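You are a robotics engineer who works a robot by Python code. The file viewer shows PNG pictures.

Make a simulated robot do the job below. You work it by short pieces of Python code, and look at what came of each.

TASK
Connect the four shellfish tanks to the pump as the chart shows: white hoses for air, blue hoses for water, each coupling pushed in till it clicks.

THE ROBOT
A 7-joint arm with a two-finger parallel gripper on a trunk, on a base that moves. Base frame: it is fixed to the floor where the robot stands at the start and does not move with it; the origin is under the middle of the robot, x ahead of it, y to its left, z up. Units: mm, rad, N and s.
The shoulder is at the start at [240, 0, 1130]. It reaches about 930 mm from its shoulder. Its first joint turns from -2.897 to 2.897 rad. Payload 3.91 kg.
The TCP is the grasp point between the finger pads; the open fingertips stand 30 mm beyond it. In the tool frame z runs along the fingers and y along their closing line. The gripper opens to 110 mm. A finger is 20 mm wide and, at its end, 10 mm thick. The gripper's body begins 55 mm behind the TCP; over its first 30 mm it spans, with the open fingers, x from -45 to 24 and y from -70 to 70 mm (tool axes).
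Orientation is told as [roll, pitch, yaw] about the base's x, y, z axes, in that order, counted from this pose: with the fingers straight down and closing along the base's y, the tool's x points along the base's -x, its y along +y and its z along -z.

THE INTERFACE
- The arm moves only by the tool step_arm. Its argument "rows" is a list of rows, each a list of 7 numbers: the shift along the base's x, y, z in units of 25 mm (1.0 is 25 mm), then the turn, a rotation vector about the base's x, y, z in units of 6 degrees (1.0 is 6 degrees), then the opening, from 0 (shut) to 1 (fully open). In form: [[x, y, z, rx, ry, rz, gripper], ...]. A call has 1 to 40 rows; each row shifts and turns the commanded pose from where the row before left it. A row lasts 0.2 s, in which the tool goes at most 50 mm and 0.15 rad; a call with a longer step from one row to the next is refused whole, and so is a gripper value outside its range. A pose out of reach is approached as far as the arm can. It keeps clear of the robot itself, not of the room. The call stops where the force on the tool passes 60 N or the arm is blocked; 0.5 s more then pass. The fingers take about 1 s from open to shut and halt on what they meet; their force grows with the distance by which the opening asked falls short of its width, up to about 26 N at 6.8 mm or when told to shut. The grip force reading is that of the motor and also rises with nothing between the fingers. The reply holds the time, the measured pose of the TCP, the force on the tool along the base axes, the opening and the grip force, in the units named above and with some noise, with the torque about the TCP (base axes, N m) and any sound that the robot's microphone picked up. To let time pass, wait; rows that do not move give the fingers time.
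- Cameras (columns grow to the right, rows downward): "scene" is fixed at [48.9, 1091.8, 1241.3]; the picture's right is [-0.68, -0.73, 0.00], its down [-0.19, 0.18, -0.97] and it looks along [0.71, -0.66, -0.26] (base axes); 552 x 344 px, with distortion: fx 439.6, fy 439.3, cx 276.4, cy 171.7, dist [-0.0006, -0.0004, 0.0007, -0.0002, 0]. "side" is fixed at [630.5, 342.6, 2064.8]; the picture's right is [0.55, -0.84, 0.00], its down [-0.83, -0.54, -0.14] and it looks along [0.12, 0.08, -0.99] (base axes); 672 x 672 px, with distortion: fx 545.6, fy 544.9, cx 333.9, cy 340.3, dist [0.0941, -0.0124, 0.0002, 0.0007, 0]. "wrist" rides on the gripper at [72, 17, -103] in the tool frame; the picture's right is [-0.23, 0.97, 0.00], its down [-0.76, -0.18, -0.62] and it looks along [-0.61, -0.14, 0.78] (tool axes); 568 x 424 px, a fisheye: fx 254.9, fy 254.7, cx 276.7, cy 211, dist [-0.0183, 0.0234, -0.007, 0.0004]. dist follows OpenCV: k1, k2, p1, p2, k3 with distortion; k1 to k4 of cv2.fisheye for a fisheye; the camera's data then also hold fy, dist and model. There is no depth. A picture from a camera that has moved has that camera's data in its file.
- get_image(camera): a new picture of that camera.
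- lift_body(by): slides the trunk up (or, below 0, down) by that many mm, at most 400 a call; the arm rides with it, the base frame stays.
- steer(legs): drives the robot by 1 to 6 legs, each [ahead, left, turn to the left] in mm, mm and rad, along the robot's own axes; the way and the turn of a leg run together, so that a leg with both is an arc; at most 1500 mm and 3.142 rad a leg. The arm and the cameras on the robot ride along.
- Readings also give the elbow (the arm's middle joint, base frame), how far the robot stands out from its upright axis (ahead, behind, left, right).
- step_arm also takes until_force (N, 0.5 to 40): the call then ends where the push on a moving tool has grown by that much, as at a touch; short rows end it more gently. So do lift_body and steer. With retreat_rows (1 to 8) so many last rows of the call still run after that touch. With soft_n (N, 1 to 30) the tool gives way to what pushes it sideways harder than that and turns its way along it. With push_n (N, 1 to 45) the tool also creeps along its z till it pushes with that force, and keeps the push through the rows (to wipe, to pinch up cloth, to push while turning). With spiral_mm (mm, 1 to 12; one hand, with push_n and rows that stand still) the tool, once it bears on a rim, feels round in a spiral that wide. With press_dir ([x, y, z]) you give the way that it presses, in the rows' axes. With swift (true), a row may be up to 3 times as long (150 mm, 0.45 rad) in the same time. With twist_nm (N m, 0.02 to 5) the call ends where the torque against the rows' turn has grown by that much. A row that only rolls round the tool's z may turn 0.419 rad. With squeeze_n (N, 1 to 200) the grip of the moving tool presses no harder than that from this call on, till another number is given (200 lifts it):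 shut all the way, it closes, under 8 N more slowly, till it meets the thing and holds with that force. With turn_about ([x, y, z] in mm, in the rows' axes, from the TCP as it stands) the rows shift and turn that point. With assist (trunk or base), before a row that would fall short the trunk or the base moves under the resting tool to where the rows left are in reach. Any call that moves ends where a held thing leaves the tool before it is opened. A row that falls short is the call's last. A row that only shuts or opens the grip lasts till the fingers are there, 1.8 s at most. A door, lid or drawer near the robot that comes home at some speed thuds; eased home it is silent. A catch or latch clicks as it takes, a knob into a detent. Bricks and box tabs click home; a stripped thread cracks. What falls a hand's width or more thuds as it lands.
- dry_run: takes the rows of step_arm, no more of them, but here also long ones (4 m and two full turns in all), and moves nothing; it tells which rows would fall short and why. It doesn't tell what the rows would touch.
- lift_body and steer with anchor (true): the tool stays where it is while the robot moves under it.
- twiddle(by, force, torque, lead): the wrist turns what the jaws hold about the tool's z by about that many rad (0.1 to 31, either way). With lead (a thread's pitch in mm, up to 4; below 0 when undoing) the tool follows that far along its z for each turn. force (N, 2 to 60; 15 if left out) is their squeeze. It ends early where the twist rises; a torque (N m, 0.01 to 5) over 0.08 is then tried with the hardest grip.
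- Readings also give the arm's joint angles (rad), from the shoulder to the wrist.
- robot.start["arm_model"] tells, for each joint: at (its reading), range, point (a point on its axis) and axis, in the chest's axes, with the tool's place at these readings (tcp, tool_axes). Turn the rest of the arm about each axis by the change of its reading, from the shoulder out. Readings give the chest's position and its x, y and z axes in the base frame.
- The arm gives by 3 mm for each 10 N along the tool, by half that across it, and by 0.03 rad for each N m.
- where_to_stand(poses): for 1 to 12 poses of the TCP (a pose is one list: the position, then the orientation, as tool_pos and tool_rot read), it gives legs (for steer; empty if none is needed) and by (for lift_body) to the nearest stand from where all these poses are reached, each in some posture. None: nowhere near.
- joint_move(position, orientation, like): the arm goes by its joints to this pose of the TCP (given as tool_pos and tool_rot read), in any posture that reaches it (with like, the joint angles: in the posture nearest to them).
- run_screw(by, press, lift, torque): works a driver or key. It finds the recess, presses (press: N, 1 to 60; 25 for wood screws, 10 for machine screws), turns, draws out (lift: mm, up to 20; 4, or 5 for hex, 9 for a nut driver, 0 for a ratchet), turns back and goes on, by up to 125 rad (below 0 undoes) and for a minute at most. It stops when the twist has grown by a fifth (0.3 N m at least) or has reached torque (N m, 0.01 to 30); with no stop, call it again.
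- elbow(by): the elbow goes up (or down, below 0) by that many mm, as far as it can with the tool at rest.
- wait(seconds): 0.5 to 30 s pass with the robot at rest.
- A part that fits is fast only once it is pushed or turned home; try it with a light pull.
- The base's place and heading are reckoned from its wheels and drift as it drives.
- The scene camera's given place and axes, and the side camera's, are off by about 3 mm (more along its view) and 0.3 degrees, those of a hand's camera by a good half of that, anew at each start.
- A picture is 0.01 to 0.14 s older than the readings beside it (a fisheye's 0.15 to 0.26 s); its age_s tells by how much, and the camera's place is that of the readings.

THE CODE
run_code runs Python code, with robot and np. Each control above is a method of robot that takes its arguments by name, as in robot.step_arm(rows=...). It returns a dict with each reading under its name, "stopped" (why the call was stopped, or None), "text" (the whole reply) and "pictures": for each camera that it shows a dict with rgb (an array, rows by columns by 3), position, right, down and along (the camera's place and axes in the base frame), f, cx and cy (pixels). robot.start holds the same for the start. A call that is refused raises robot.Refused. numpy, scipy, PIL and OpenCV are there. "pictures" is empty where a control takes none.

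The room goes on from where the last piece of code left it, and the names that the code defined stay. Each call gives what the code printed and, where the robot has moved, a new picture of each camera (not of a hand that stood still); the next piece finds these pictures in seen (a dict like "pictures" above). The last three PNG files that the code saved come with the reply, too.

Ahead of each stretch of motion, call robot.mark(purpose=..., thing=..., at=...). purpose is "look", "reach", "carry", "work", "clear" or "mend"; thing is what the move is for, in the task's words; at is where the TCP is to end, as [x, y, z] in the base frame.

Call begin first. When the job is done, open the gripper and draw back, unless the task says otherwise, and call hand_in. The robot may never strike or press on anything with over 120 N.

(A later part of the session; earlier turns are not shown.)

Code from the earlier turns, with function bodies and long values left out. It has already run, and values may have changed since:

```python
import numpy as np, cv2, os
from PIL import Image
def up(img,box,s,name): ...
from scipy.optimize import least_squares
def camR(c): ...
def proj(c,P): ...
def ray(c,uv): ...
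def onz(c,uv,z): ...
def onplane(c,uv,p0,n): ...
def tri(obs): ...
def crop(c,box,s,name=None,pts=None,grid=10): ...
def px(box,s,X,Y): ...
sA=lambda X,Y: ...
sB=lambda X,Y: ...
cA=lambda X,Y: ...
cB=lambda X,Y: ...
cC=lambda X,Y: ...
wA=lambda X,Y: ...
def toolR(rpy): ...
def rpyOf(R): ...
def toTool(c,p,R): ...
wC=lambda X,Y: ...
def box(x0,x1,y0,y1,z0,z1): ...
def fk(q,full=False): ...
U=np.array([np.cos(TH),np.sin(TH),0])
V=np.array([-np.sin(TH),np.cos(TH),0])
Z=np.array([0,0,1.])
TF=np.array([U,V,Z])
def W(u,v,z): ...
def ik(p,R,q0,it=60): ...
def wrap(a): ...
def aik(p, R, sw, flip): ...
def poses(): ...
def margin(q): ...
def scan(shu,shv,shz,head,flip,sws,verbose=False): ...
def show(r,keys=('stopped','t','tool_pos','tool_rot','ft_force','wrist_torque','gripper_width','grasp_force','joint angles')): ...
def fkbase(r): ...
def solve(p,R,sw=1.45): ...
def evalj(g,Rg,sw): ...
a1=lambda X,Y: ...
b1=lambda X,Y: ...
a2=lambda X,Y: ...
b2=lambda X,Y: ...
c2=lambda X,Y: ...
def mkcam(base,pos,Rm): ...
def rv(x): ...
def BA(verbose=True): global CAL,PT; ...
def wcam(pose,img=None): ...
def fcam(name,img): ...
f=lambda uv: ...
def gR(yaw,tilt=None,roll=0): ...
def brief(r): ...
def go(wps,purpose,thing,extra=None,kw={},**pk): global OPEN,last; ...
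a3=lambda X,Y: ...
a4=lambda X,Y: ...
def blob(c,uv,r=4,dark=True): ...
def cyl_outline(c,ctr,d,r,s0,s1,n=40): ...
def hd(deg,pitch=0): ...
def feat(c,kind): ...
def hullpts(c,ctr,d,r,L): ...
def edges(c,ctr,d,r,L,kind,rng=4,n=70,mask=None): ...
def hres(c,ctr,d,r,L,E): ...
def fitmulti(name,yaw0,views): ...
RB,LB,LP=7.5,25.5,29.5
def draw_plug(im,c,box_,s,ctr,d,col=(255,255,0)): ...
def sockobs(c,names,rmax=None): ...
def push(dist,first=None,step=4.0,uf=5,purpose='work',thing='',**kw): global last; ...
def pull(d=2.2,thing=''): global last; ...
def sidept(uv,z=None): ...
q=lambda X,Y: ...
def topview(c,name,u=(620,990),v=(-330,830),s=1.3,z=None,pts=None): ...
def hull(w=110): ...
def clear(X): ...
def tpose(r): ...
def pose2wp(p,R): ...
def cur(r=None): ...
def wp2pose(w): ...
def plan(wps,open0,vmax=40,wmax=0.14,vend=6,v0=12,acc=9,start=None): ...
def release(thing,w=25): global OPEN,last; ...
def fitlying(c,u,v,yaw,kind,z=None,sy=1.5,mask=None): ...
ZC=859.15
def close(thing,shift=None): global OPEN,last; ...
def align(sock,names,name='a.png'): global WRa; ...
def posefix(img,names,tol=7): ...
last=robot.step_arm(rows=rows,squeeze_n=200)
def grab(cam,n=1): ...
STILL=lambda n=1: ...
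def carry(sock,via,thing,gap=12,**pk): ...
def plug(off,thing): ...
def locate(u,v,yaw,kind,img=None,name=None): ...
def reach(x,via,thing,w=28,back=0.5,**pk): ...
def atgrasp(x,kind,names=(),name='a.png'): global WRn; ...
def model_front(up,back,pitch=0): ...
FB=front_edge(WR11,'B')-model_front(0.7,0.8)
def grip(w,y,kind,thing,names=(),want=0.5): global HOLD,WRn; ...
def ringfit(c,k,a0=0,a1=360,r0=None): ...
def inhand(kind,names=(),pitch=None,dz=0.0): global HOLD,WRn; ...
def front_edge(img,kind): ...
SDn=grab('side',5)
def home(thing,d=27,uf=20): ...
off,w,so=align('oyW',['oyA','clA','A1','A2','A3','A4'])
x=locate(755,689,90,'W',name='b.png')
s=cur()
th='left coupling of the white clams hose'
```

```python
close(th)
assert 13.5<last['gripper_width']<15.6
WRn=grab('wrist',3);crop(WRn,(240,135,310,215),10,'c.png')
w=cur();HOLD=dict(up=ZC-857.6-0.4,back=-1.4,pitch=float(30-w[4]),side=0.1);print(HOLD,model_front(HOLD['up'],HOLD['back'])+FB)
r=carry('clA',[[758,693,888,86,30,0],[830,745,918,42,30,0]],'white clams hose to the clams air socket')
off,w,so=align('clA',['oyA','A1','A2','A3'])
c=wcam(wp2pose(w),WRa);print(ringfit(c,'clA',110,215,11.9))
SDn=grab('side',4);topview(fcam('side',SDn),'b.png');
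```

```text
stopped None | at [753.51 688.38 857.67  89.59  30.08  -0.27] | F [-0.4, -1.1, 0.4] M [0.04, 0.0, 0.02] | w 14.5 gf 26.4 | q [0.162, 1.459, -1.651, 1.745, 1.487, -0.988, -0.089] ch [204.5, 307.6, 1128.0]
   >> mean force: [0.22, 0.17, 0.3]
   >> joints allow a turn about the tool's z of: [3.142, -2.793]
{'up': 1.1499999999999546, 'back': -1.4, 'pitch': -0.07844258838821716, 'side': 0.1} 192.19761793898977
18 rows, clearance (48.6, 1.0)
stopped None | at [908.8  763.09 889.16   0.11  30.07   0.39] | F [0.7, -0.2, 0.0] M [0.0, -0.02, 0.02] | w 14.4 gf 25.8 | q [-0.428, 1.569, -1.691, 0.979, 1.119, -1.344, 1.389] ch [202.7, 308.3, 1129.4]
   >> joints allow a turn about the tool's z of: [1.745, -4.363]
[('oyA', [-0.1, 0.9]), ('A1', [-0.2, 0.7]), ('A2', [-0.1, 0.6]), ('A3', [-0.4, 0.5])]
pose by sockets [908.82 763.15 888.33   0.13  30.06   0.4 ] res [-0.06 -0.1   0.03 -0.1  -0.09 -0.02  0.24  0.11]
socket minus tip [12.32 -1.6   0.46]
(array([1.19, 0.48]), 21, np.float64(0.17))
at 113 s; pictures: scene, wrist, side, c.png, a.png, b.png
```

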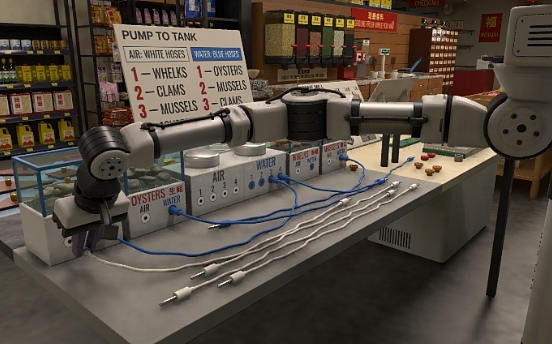

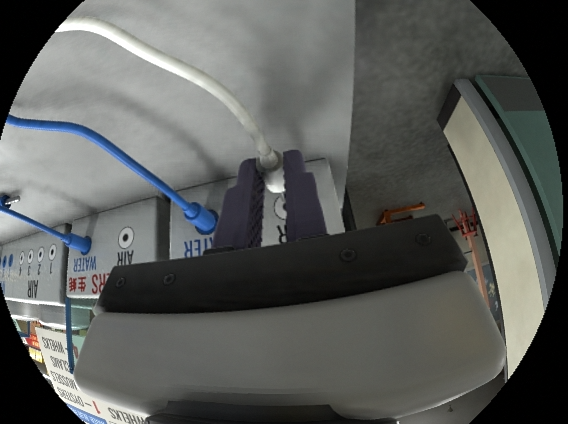

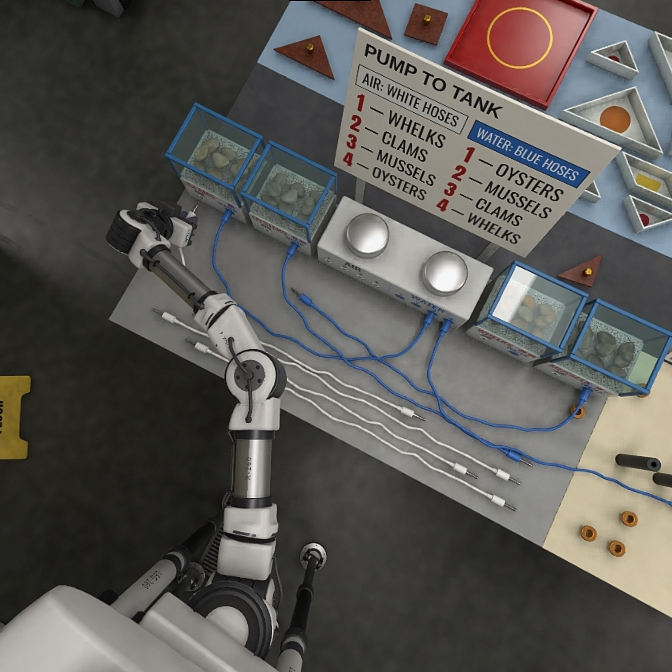

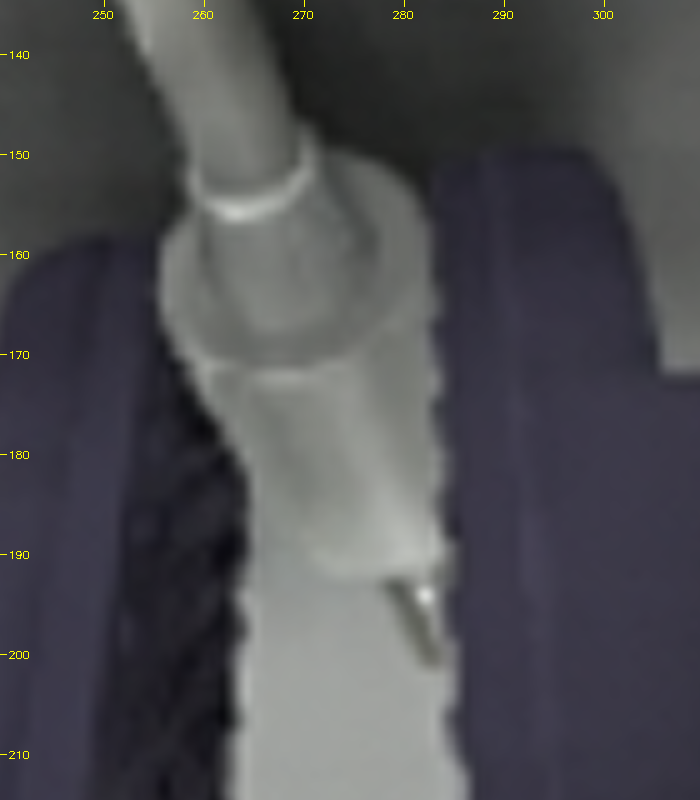

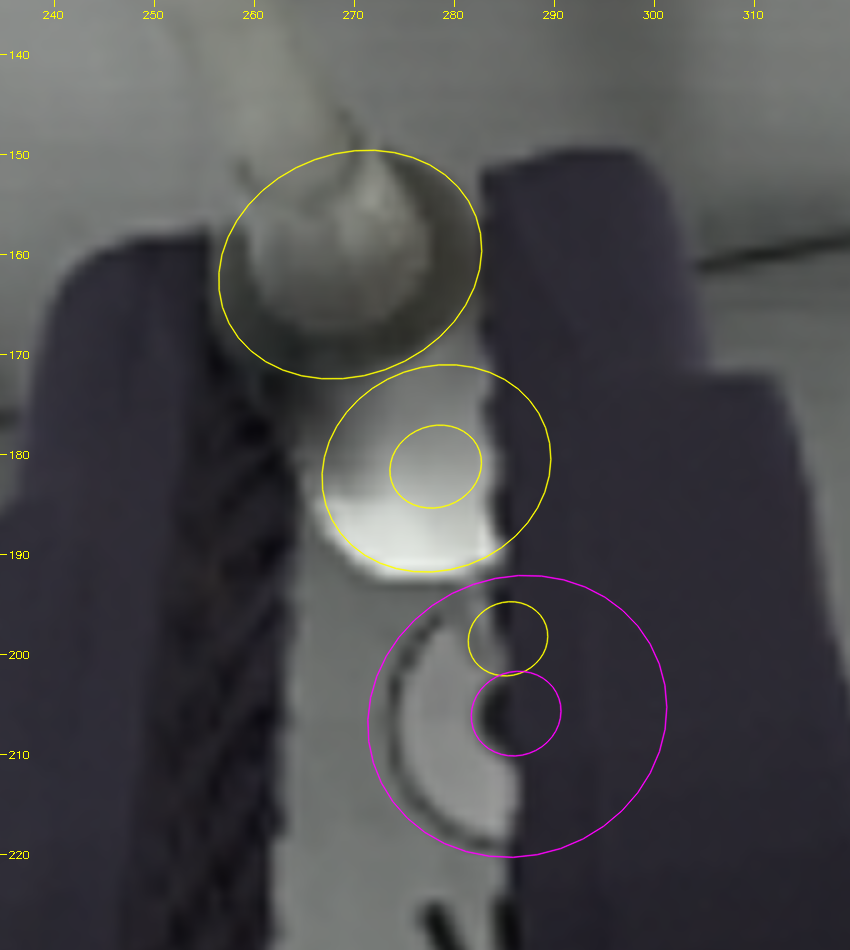

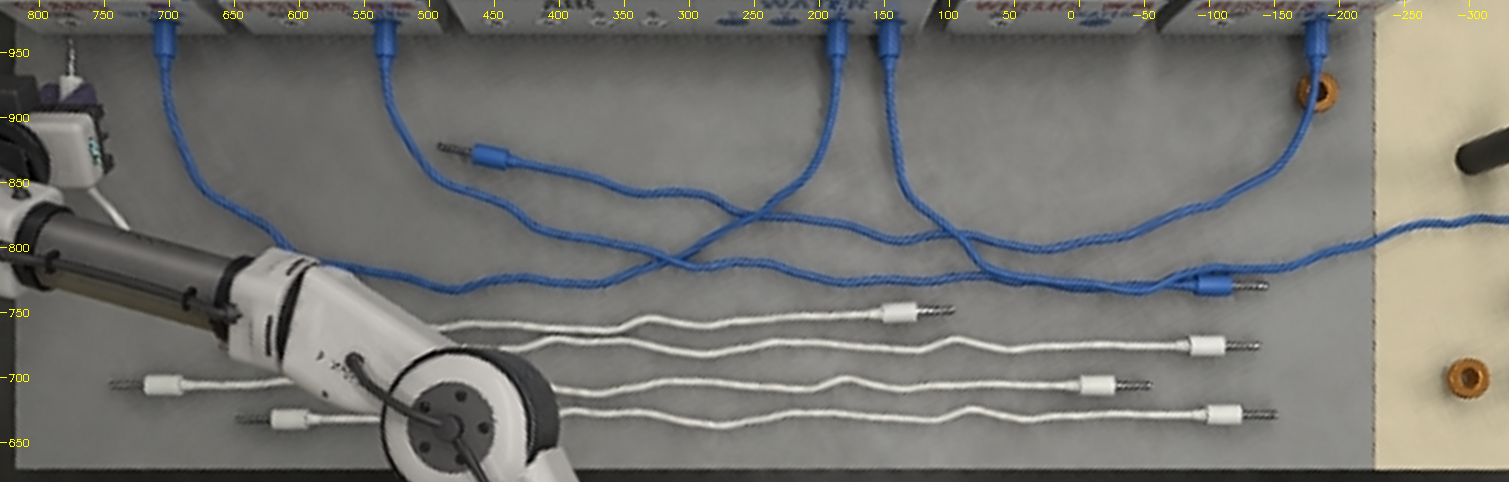

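```python
def align(sock,names,name='a.png',arc=True):
    global WRa
    WRa=grab('wrist',4);p,R=tpose(last);c=wcam((p,R),WRa)
    so=[(k,b,0.5) for k,b,e,r_ in sockobs(c,names) if np.abs(e).max()<5]
    def fit(so):
        def f(x):
            cc=wcam((p+x[:3],rv(x[3:]*1e-3)@R));return np.r_[np.concatenate([(proj(cc,PT[k])[0]-b)/sg for k,b,sg in so]) if so else [],x[:3]/0.9,x[3:]/1.5]
        s=least_squares(f,np.zeros(6),loss='soft_l1');return p+s.x[:3],rv(s.x[3:]*1e-3)@R,s
    p2,R2,s=fit(so)
    if arc:
        c=wcam((p2,R2),WRa);e,n,rms=ringfit(c,sock,110,215,11.85);print('arc',e,n,rms)
        if rms<0.35 and n>12:
            so.append((sock,proj(c,PT[sock]+V*e[0]+Z*e[1])[0],0.2));p2,R2,s=fit(so)
    w=pose2wp(p2,R2);print('pose by sockets',w,[k for k,b,sg in so],'res/sigma',s.fun[:-6].round(1))
    d=hd(w[3],w[4]-30+HOLD.get('pitch',0));ctr=W(*w[:3])+Z*HOLD['up']-d*HOLD['back']+V*HOLD.get('side',0.1);tip=ctr+d*(LB/2+LP)
    off=TF@(PT[sock]-tip);print('socket minus tip',off)
    c=wcam((p2,R2),WRa);bx=(235,135,320,230);im=crop(c,bx,10)
    draw_plug(im,c,bx,10,ctr,d)
    for rr in(12,3.6):
        ring=cyl_outline(c,PT[sock],U,rr,0,0)[0];q=((ring-np.array(bx[:2]))*10+4.5);cv2.polylines(im,[np.round(q*16).astype(np.int32)],True,(255,0,255),1,cv2.LINE_AA,4)
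    Image.fromarray(im).save(name)
    return off,w,so
def plug(off,thing):
    first=V*off[1]+Z*off[2]
    r=push(off[0]+8,first=first,uf=5,step=3.5,thing=thing)
    if r['stopped']: print('BLOCKED at entry');return False
    return home(thing,27)
off,w,so=align('clA',['oyA','A1','A2','A3'])
off[2]-=0.2
ok=plug(off,'white clams hose coupling in the clams air socket')
off,w,so=align('clA',['oyA','A1','A2','A3'],arc=False)
SDn=grab('side',5);topview(fcam('side',SDn),'b.png');
```

```text
arc [1.19 0.57] 21 0.19
pose by sockets [909.3  761.97 887.68   0.15  30.06   0.35] ['oyA', 'A1', 'A2', 'A3', 'clA'] res/sigma [ 0.7  0.1  0.2 -0.  -0.2 -0.   0.4  0.6 -0.4 -0.2]
socket minus tip [11.83 -0.44  1.11]
stopped None | at [928.42 762.33 889.26   0.16  30.13   0.45] | F [-0.7, -0.1, -0.2] M [0.02, -0.01, 0.0] | w 14.4 gf 25.4 | q [-0.456, 1.559, -1.676, 0.876, 1.122, -1.318, 1.318] ch [202.7, 308.3, 1129.4]
   >> joints allow a turn about the tool's z of: [1.745, -4.363]
   F table [-0.71 -0.03 -0.2 ]
stopped None | at [951.27 762.62 889.62   0.06  29.43   0.3 ] | F [-12.0, -4.0, -1.1] M [-0.11, 0.27, -0.02] | w 14.4 gf 26.8 | q [-0.515, 1.545, -1.649, 0.705, 1.138, -1.288, 1.206] ch [203.2, 308.5, 1128.2]
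   >> joints allow a turn about the tool's z of: [1.92, -4.189]
   >> heard: snap
   F table [-12.34  -2.77  -1.1 ]
stopped None | at [951.44 761.96 888.68   0.21  30.2    0.5 ] | F [2.8, 2.8, -0.4] M [0.04, -0.02, 0.08] | w 14.4 gf 26.2 | q [-0.499, 1.545, -1.653, 0.742, 1.122, -1.285, 1.229] ch [204.6, 308.1, 1127.7]
   >> mean force: [1.4, 2.12, -0.68]
   >> joints allow a turn about the tool's z of: [1.745, -4.189]
moved back -0.17306319523345337
pose by sockets [951.3  762.01 888.67   0.19  30.19   0.49] ['oyA', 'A1', 'A2'] res/sigma [ 0.1 -0.1  0.1 -0.  -0.5  0.2]
socket minus tip [-30.17  -0.51   0.02]
at 119 s; pictures: scene, wrist, side, a.png, b.png
```

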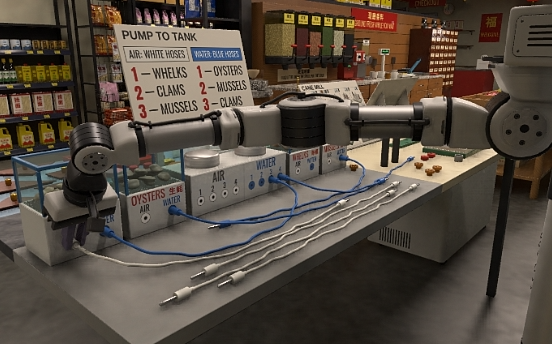

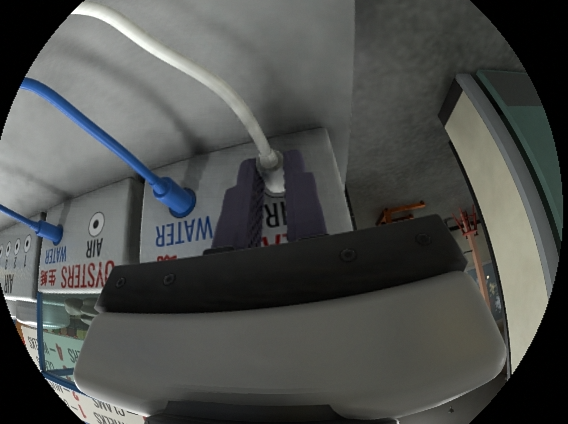

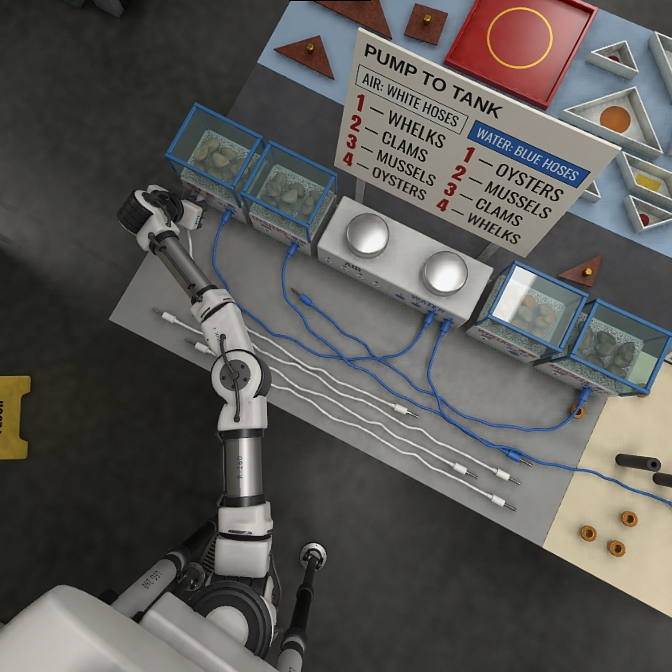

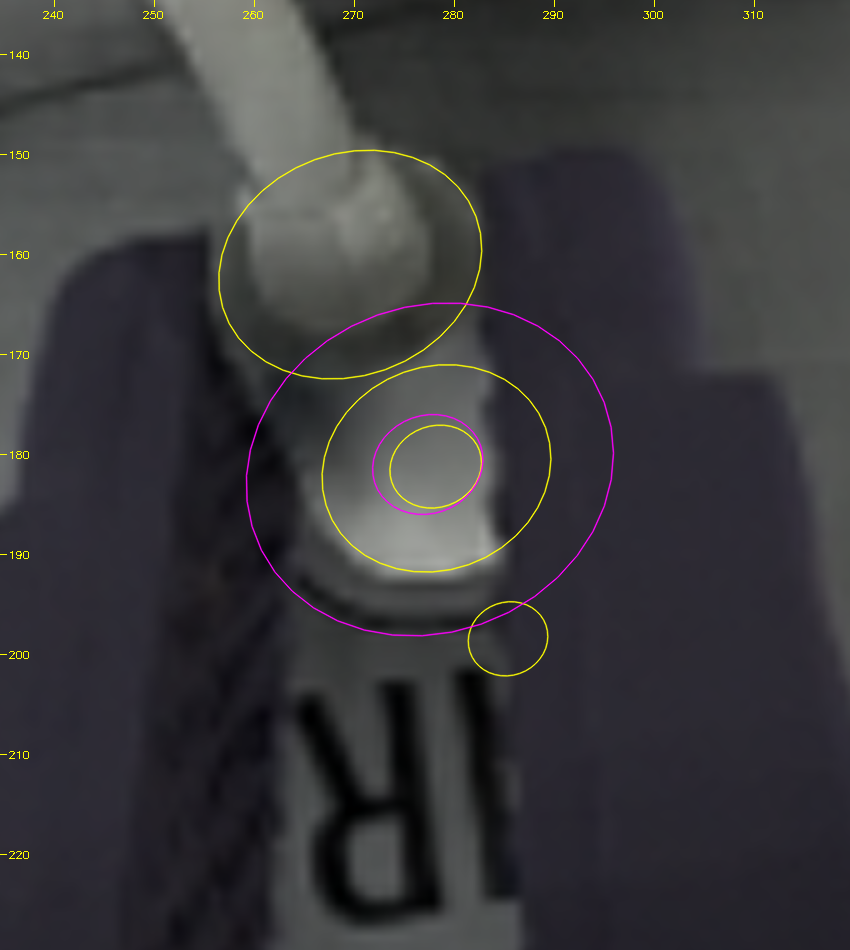

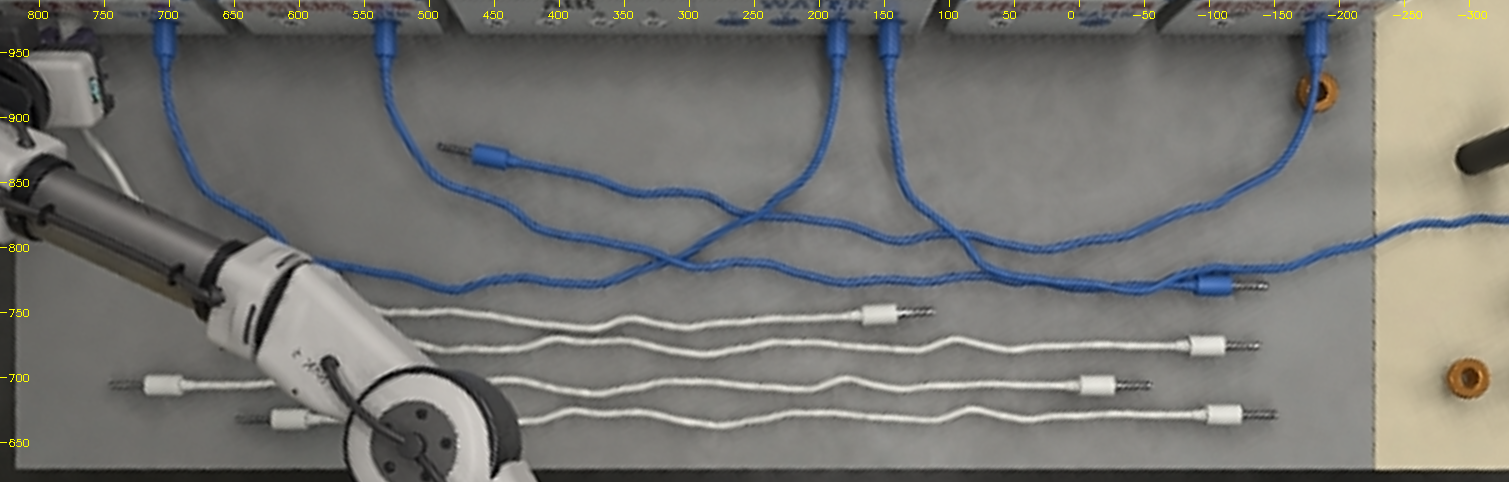

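```python
x=locate(870.5,452,81,'B',name='b.png')
release('white clams hose coupling in the clams air socket',24)
s=cur();th='left coupling of the blue mussels hose'
r=reach(x,[[s[0]-14,s[1],s[2]+30,0,30,26],[885,620,948,30,30,28]],th)
w,y=atgrasp(x,'B',['A1','A2','A3'])
```

```text
side fit [869.33 451.6   80.01] 54
stopped None | at [950.28 761.64 890.02   0.22  29.8    0.22] | F [0.3, -0.3, -0.5] M [0.02, 0.01, 0.03] | w 24.4 gf 0.0 | q [-0.503, 1.546, -1.649, 0.735, 1.127, -1.292, 1.22] ch [204.5, 307.9, 1127.7]
   >> mean force: [0.97, 1.29, -0.54]
   >> joints allow a turn about the tool's z of: [1.745, -4.189]
18 rows, clearance (7.3, 1.2)
stopped None | at [870.23 451.53 856.53  79.82  30.42  -0.13] | F [-0.7, 0.0, 0.0] M [0.0, -0.01, -0.03] | w 27.2 gf 0.1 | q [0.656, 1.408, -1.609, 1.723, 1.639, -1.077, -0.483] ch [204.4, 307.8, 1127.5]
   >> joints allow a turn about the tool's z of: [3.491, -2.443]
[('A1', [-0.3, -3.2]), ('A2', [0.5, -3.4]), ('A3', [1.3, -3.8])]
pose by sockets [869.98 451.3  858.76  79.82  30.43  -0.14] res [ 0.36  0.2  -0.05  0.   -0.24 -0.04]
fit [870.02 450.98  78.47] rms 0.38 50
coupling ahead -0.3 left -0.1, grip z 858.8
at 124 s; pictures: scene, wrist, side, b.png, a.png
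```

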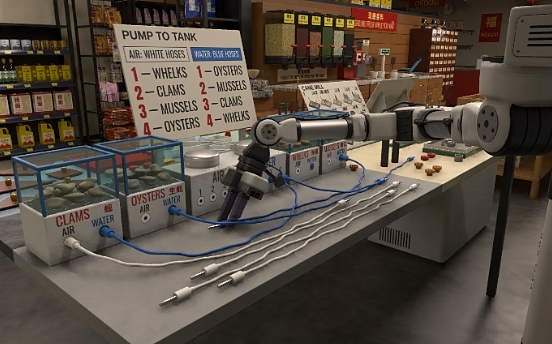

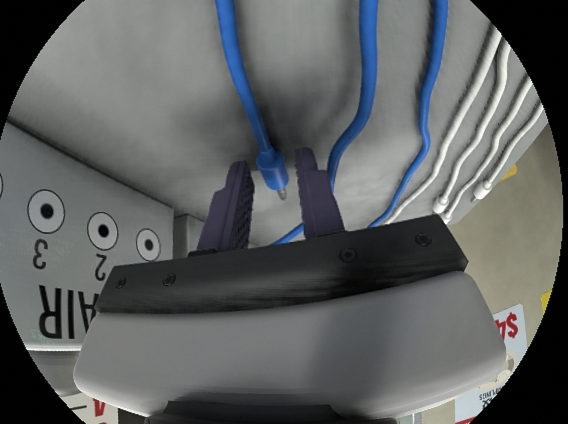

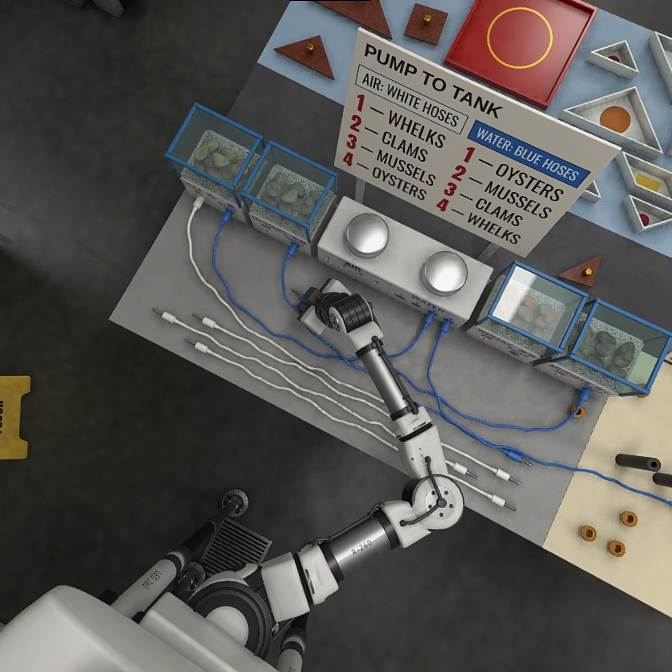

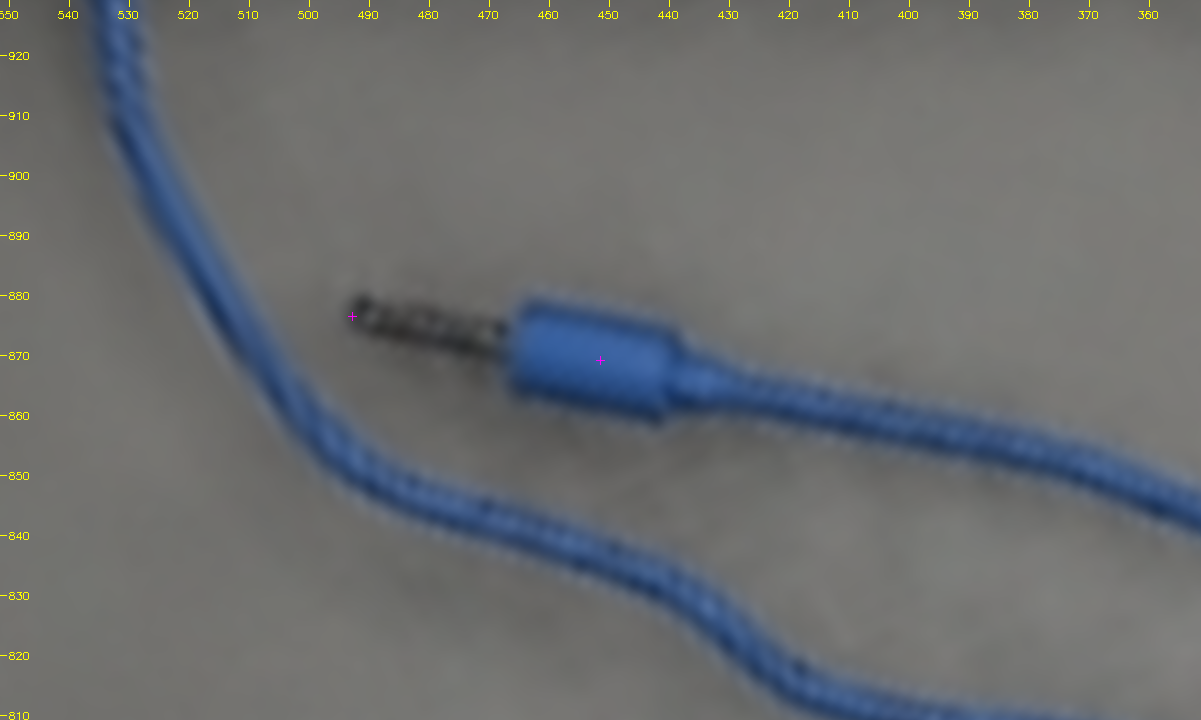

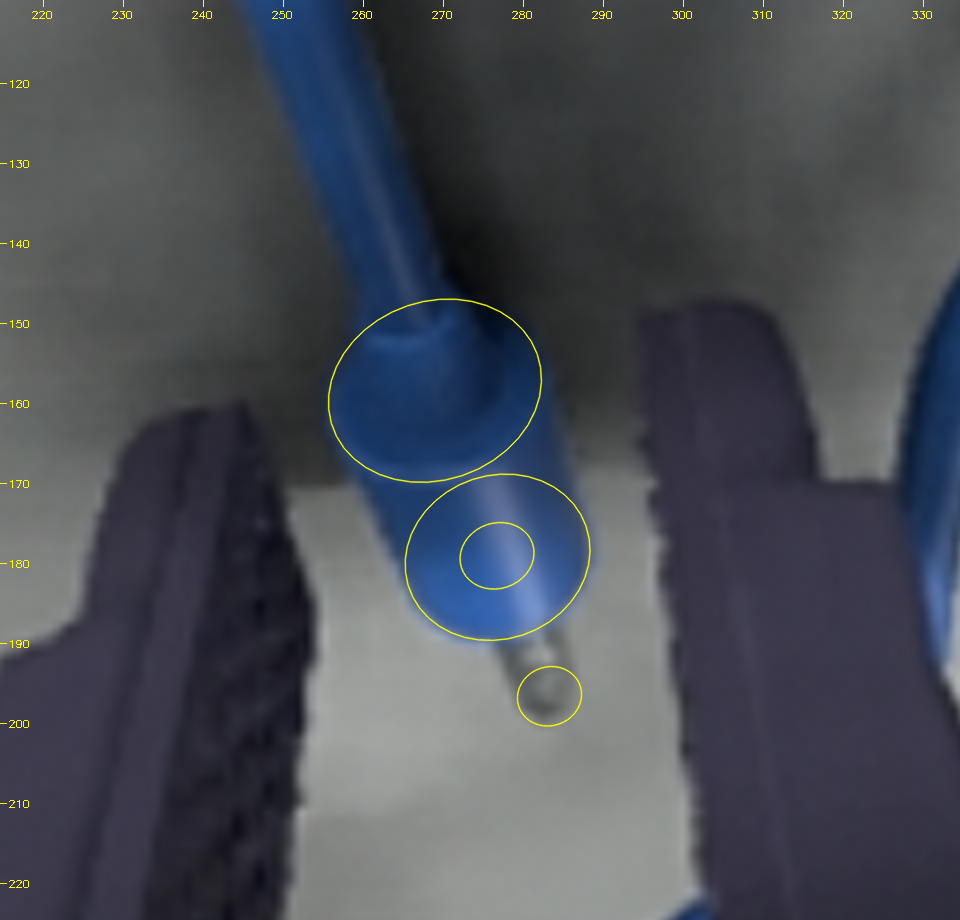

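```python
close(th)
assert 13.5<last['gripper_width']<15.6
inhand('B',['A1','A2','A3'])
r=carry('P2',[[873,445,882,76,30,0],[888,330,902,42,30,0],[892,250,900,10,30,0]],'blue mussels hose to pump water socket 2')
off,w,so=align('P2',['A1','A2','A3','A4','P1','whA','whW'])
SDn=grab('side',4);topview(fcam('side',SDn),'b.png');
```

```text
stopped None | at [870.27 451.58 856.53  79.74  30.45  -0.15] | F [-0.1, 0.1, -0.9] M [0.01, 0.02, -0.01] | w 14.4 gf 25.8 | q [0.656, 1.408, -1.609, 1.723, 1.639, -1.077, -0.483] ch [204.4, 307.9, 1127.5]
   >> mean force: [-0.14, 0.26, 0.16]
   >> joints allow a turn about the tool's z of: [3.491, -2.443]
[('A1', [0.0, 0.2]), ('A2', [0.5, 0.4]), ('A3', [0.9, 0.6])]
pose by sockets [869.96 451.02 856.49  79.74  30.45  -0.15] res [ 0.26  0.1  -0.05 -0.05 -0.19 -0.07]
front 192.56974730394728 {'up': 2.2628906038086454, 'back': 0.4307913730669621, 'pitch': -0.45403916798152366, 'side': 0.1}
17 rows, clearance (40.6, -0.2)
stopped None | at [909.89 229.33 888.07   0.2   30.21  -0.24] | F [0.6, 0.5, -0.4] M [0.0, -0.01, 0.0] | w 14.4 gf 25.8 | q [0.974, 1.567, -1.66, 1.95, 1.1, -1.171, 0.979] ch [204.7, 308.8, 1123.4]
   >> joints allow a turn about the tool's z of: [2.967, -4.189]
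arc [-0.31  0.21] 21 0.12
pose by sockets [909.61 228.25 888.18   0.09  30.21  -0.26] ['A1', 'A2', 'A3', 'A4', 'P1', 'whA', 'whW', 'P2'] res/sigma [-0.1  0.2 -0.3  0.2 -0.   0.3 -0.5  0.3  0.   0.2 -0.9  0.3 -0.6  0.4  0.3 -0.7]
socket minus tip [13.23 -0.22 -0.33]
at 128 s; pictures: scene, wrist, side, a.png, b.png
```

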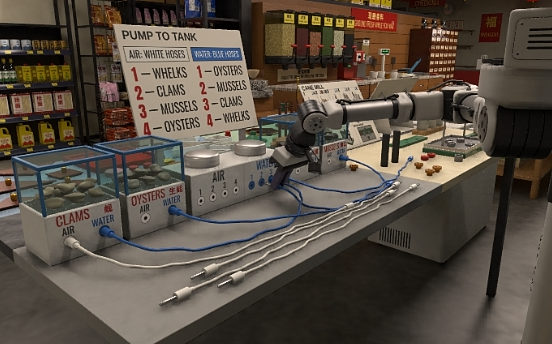

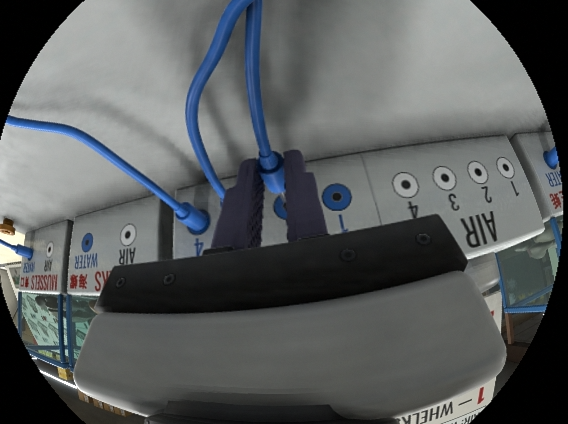

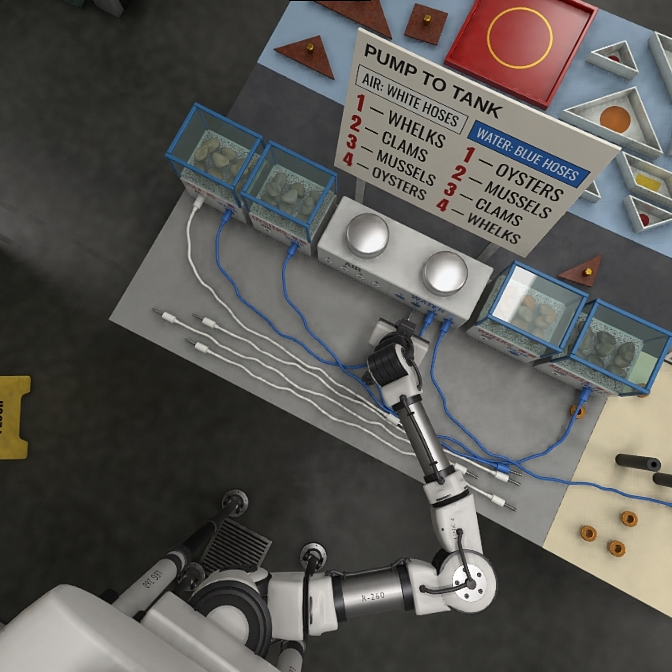

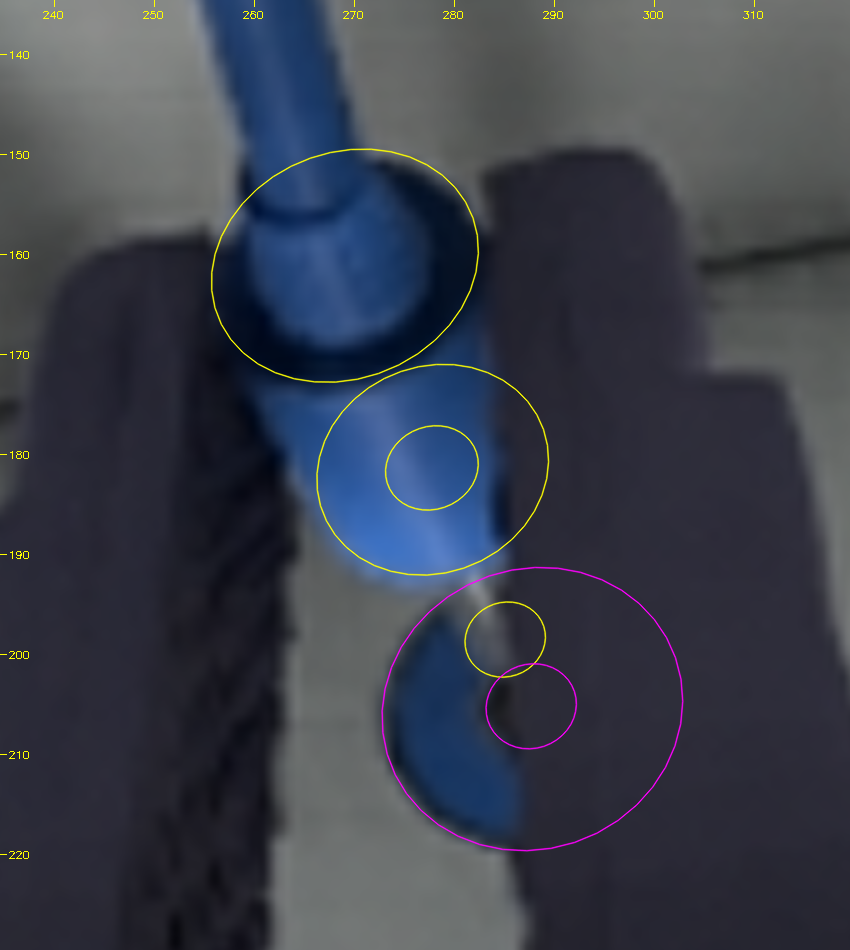

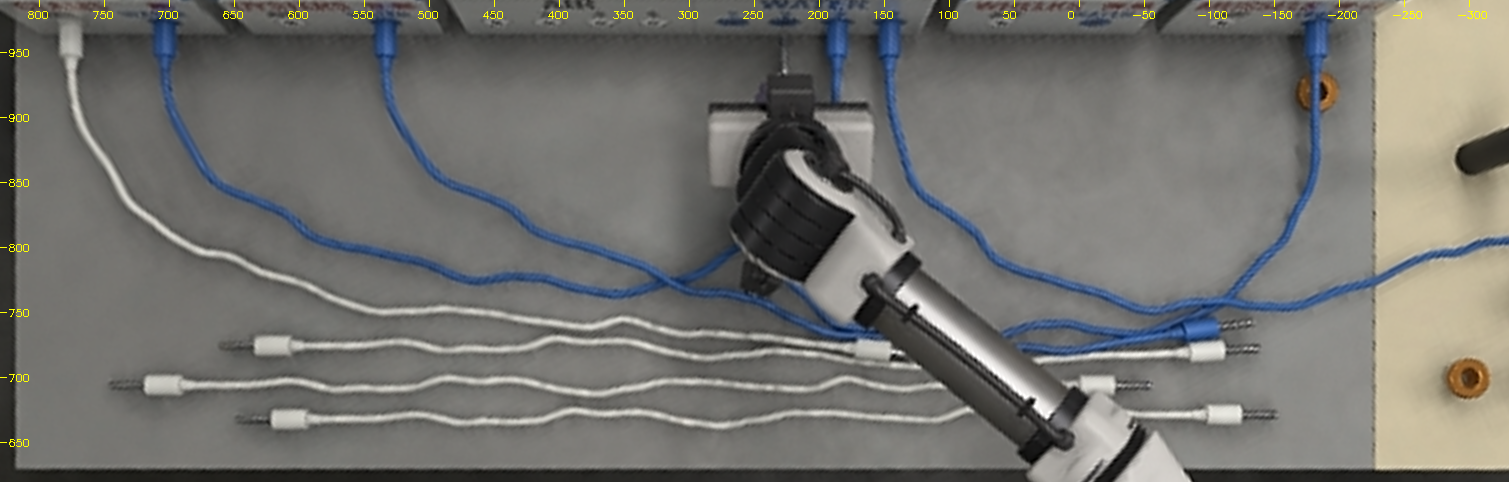

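```python
off[2]-=0.2
ok=plug(off,'blue mussels hose coupling in pump water socket 2')
off,w,so=align('P2',['A2','A3','A4','P1','whA','whW'],arc=False)
SDn=grab('side',5);topview(fcam('side',SDn),'b.png');
crop(grab('scene',5),(280,165,430,235),10,'c.png');
```

```text
stopped stopped in row 6: the force on the tool changed by as much as was asked; the commanded pose now lies on the row's line, as far along as the tool got | at [922.72 229.7  887.8    0.31  30.33  -0.25] | F [-0.5, 0.1, 0.9] M [0.03, -0.05, -0.05] | w 14.4 gf 25.4 | q [0.949, 1.56, -1.653, 1.906, 1.105, -1.168, 0.956] ch [204.6, 308.8, 1123.4]
   >> joints allow a turn about the tool's z of: [4.363, -4.189]
   >> stopped in row 6: the force on the tool changed by as much as was asked; the commanded pose now lies on the row's line, as far along as the tool got
   F table [-0.49  0.15  0.9 ]
BLOCKED at entry
pose by sockets [922.1  228.07 888.44   0.23  30.33  -0.26] ['A2', 'A3', 'A4', 'P1', 'whA', 'whW'] res/sigma [-0.5  0.1  0.   0.1 -0.2  0.   0.7 -0.1 -0.7  0.  -0.6  0.1]
socket minus tip [ 0.75 -0.15 -0.68]
at 130 s; pictures: scene, wrist, side, a.png, b.png, c.png
```

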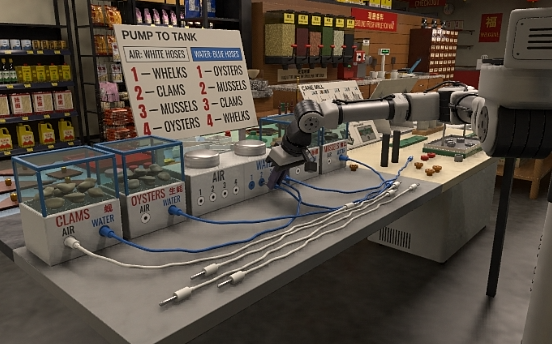

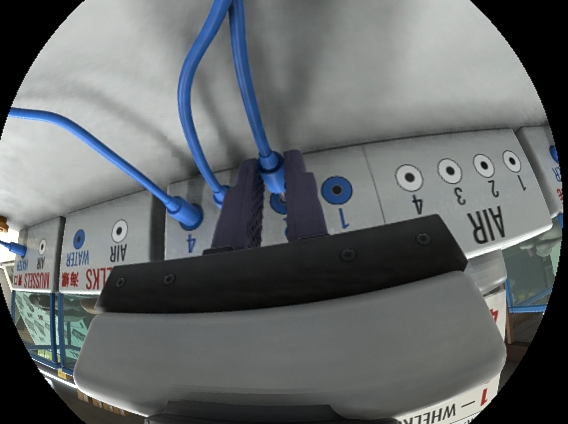

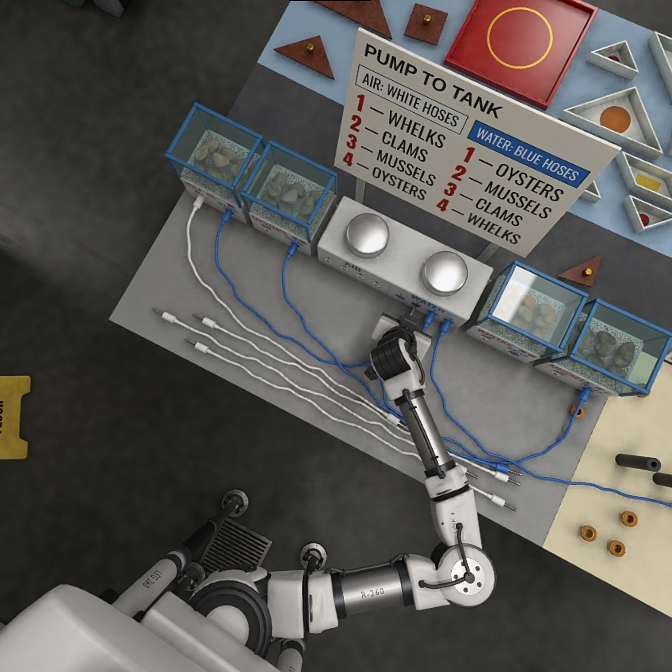

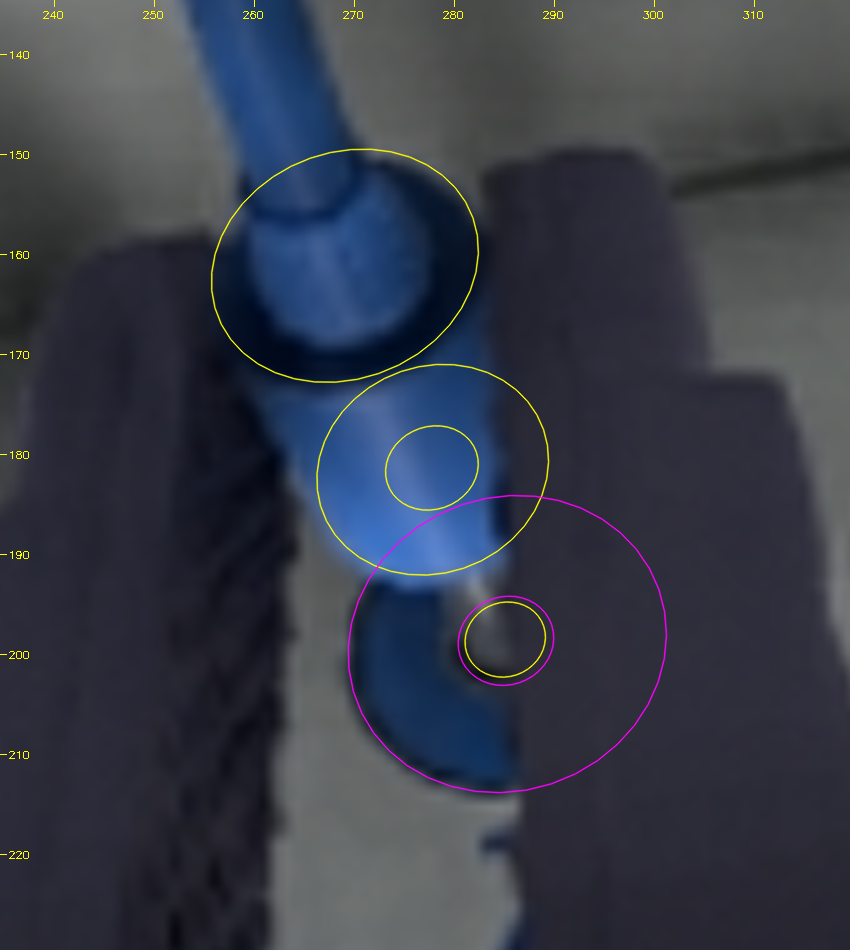

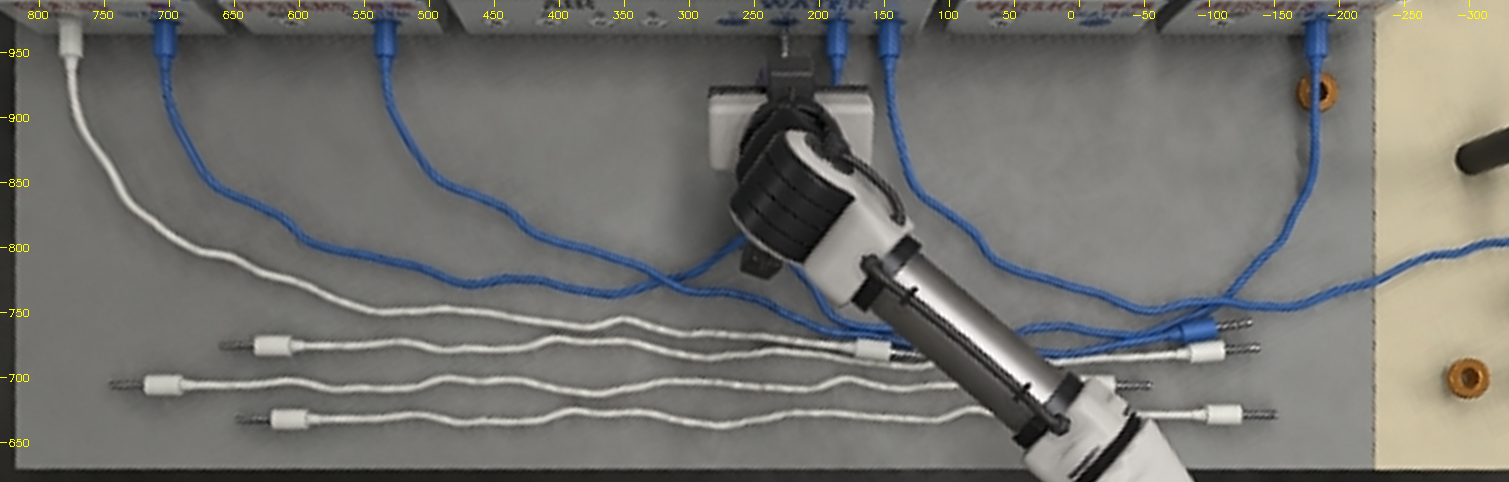

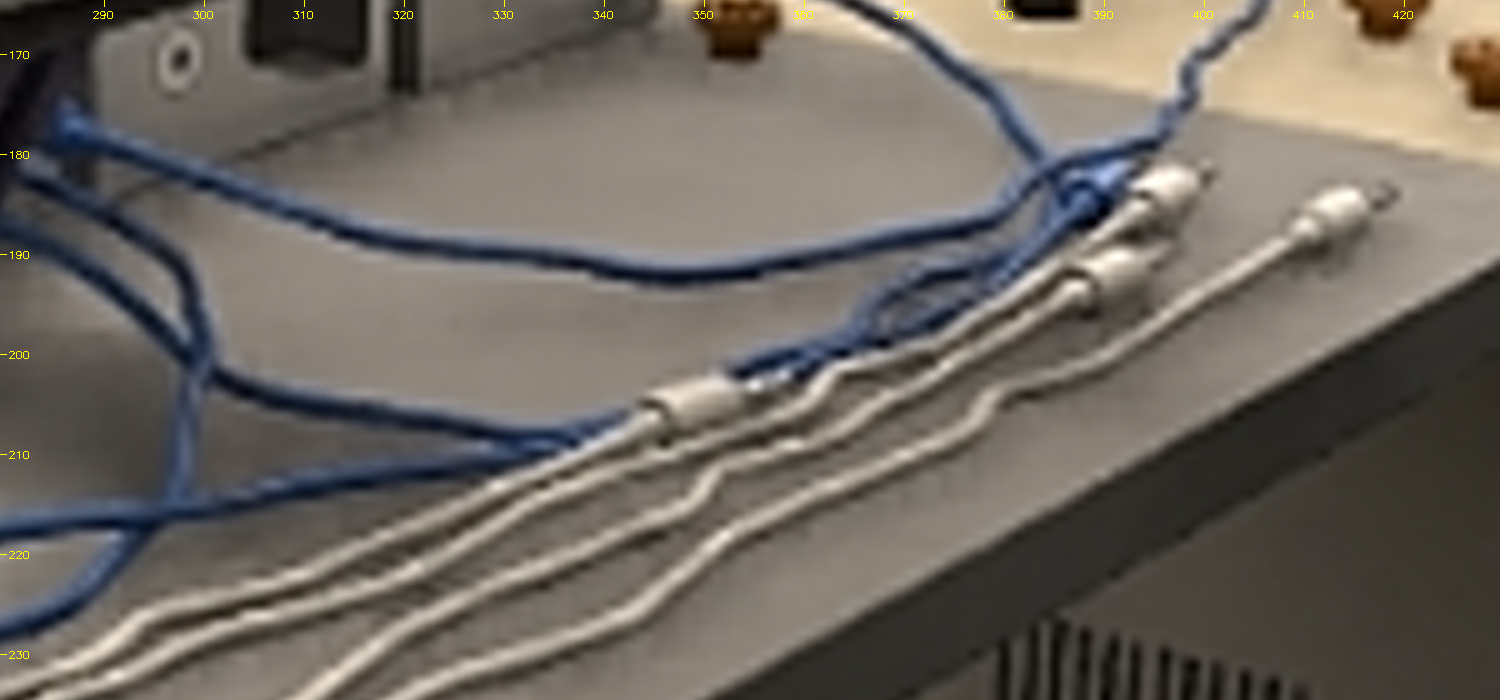

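```python
th='blue mussels hose coupling in pump water socket 2'
def retry(dv,dz,thing):
    global last
    rows=[[*map(float,(V*dv+Z*dz)/25),0,0,0,0]]+[[*map(float,U*2.5/25),0,0,0,0]]*4
    robot.mark(purpose='work',thing=thing,at=[float(a) for a in tpose(last)[0]+U*10])
    last=robot.step_arm(rows=rows,until_force=6);brief(last);print('   F table',TF@np.array(last['ft_force']))
    if last['stopped']: print('BLOCKED again');return False
    return home(thing,26)
ok=retry(-0.1,0.9,th)
off,w,so=align('P2',['A2','A3','A4','P1','whA','whW'],arc=False)
SDn=grab('side',5);topview(fcam('side',SDn),'b.png');
```

```text
stopped None | at [931.48 228.42 888.94  -0.08  29.94  -0.01] | F [-1.8, -1.9, 2.0] M [-0.03, -0.02, -0.12] | w 14.4 gf 25.6 | q [0.932, 1.555, -1.646, 1.869, 1.119, -1.168, 0.937] ch [204.4, 308.6, 1123.5]
   >> joints allow a turn about the tool's z of: [4.363, -4.189]
   F table [-1.98 -1.71  2.  ]
stopped None | at [949.41 228.55 888.54   0.08  29.52   0.04] | F [-19.4, -2.8, -0.1] M [-0.03, 0.33, -0.04] | w 14.4 gf 26.2 | q [0.887, 1.546, -1.637, 1.787, 1.14, -1.166, 0.892] ch [202.0, 307.9, 1124.3]
   >> joints allow a turn about the tool's z of: [4.189, -4.014]
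   >> heard: snap
   F table [-19.58  -0.84  -0.1 ]
stopped None | at [950.35 228.19 888.9    0.05  30.53  -0.01] | F [4.1, 0.4, -0.5] M [0.0, -0.01, -0.02] | w 14.4 gf 26.0 | q [0.897, 1.56, -1.646, 1.806, 1.127, -1.147, 0.913] ch [204.3, 308.1, 1122.0]
   >> mean force: [3.01, -0.15, -0.58]
   >> joints allow a turn about the tool's z of: [4.189, -4.014]
moved back -0.9330788369036327
pose by sockets [949.89 228.12 888.75  -0.    30.53  -0.  ] ['A2', 'A3', 'A4', 'P1', 'whA', 'whW'] res/sigma [-0.3  0.1  0.1  0.1 -0.3  0.1  0.7 -0.2 -0.3 -0.2 -0.4  0. ]
socket minus tip [-27.04  -0.02  -1.13]
at 134 s; pictures: scene, wrist, side, a.png, b.png
```

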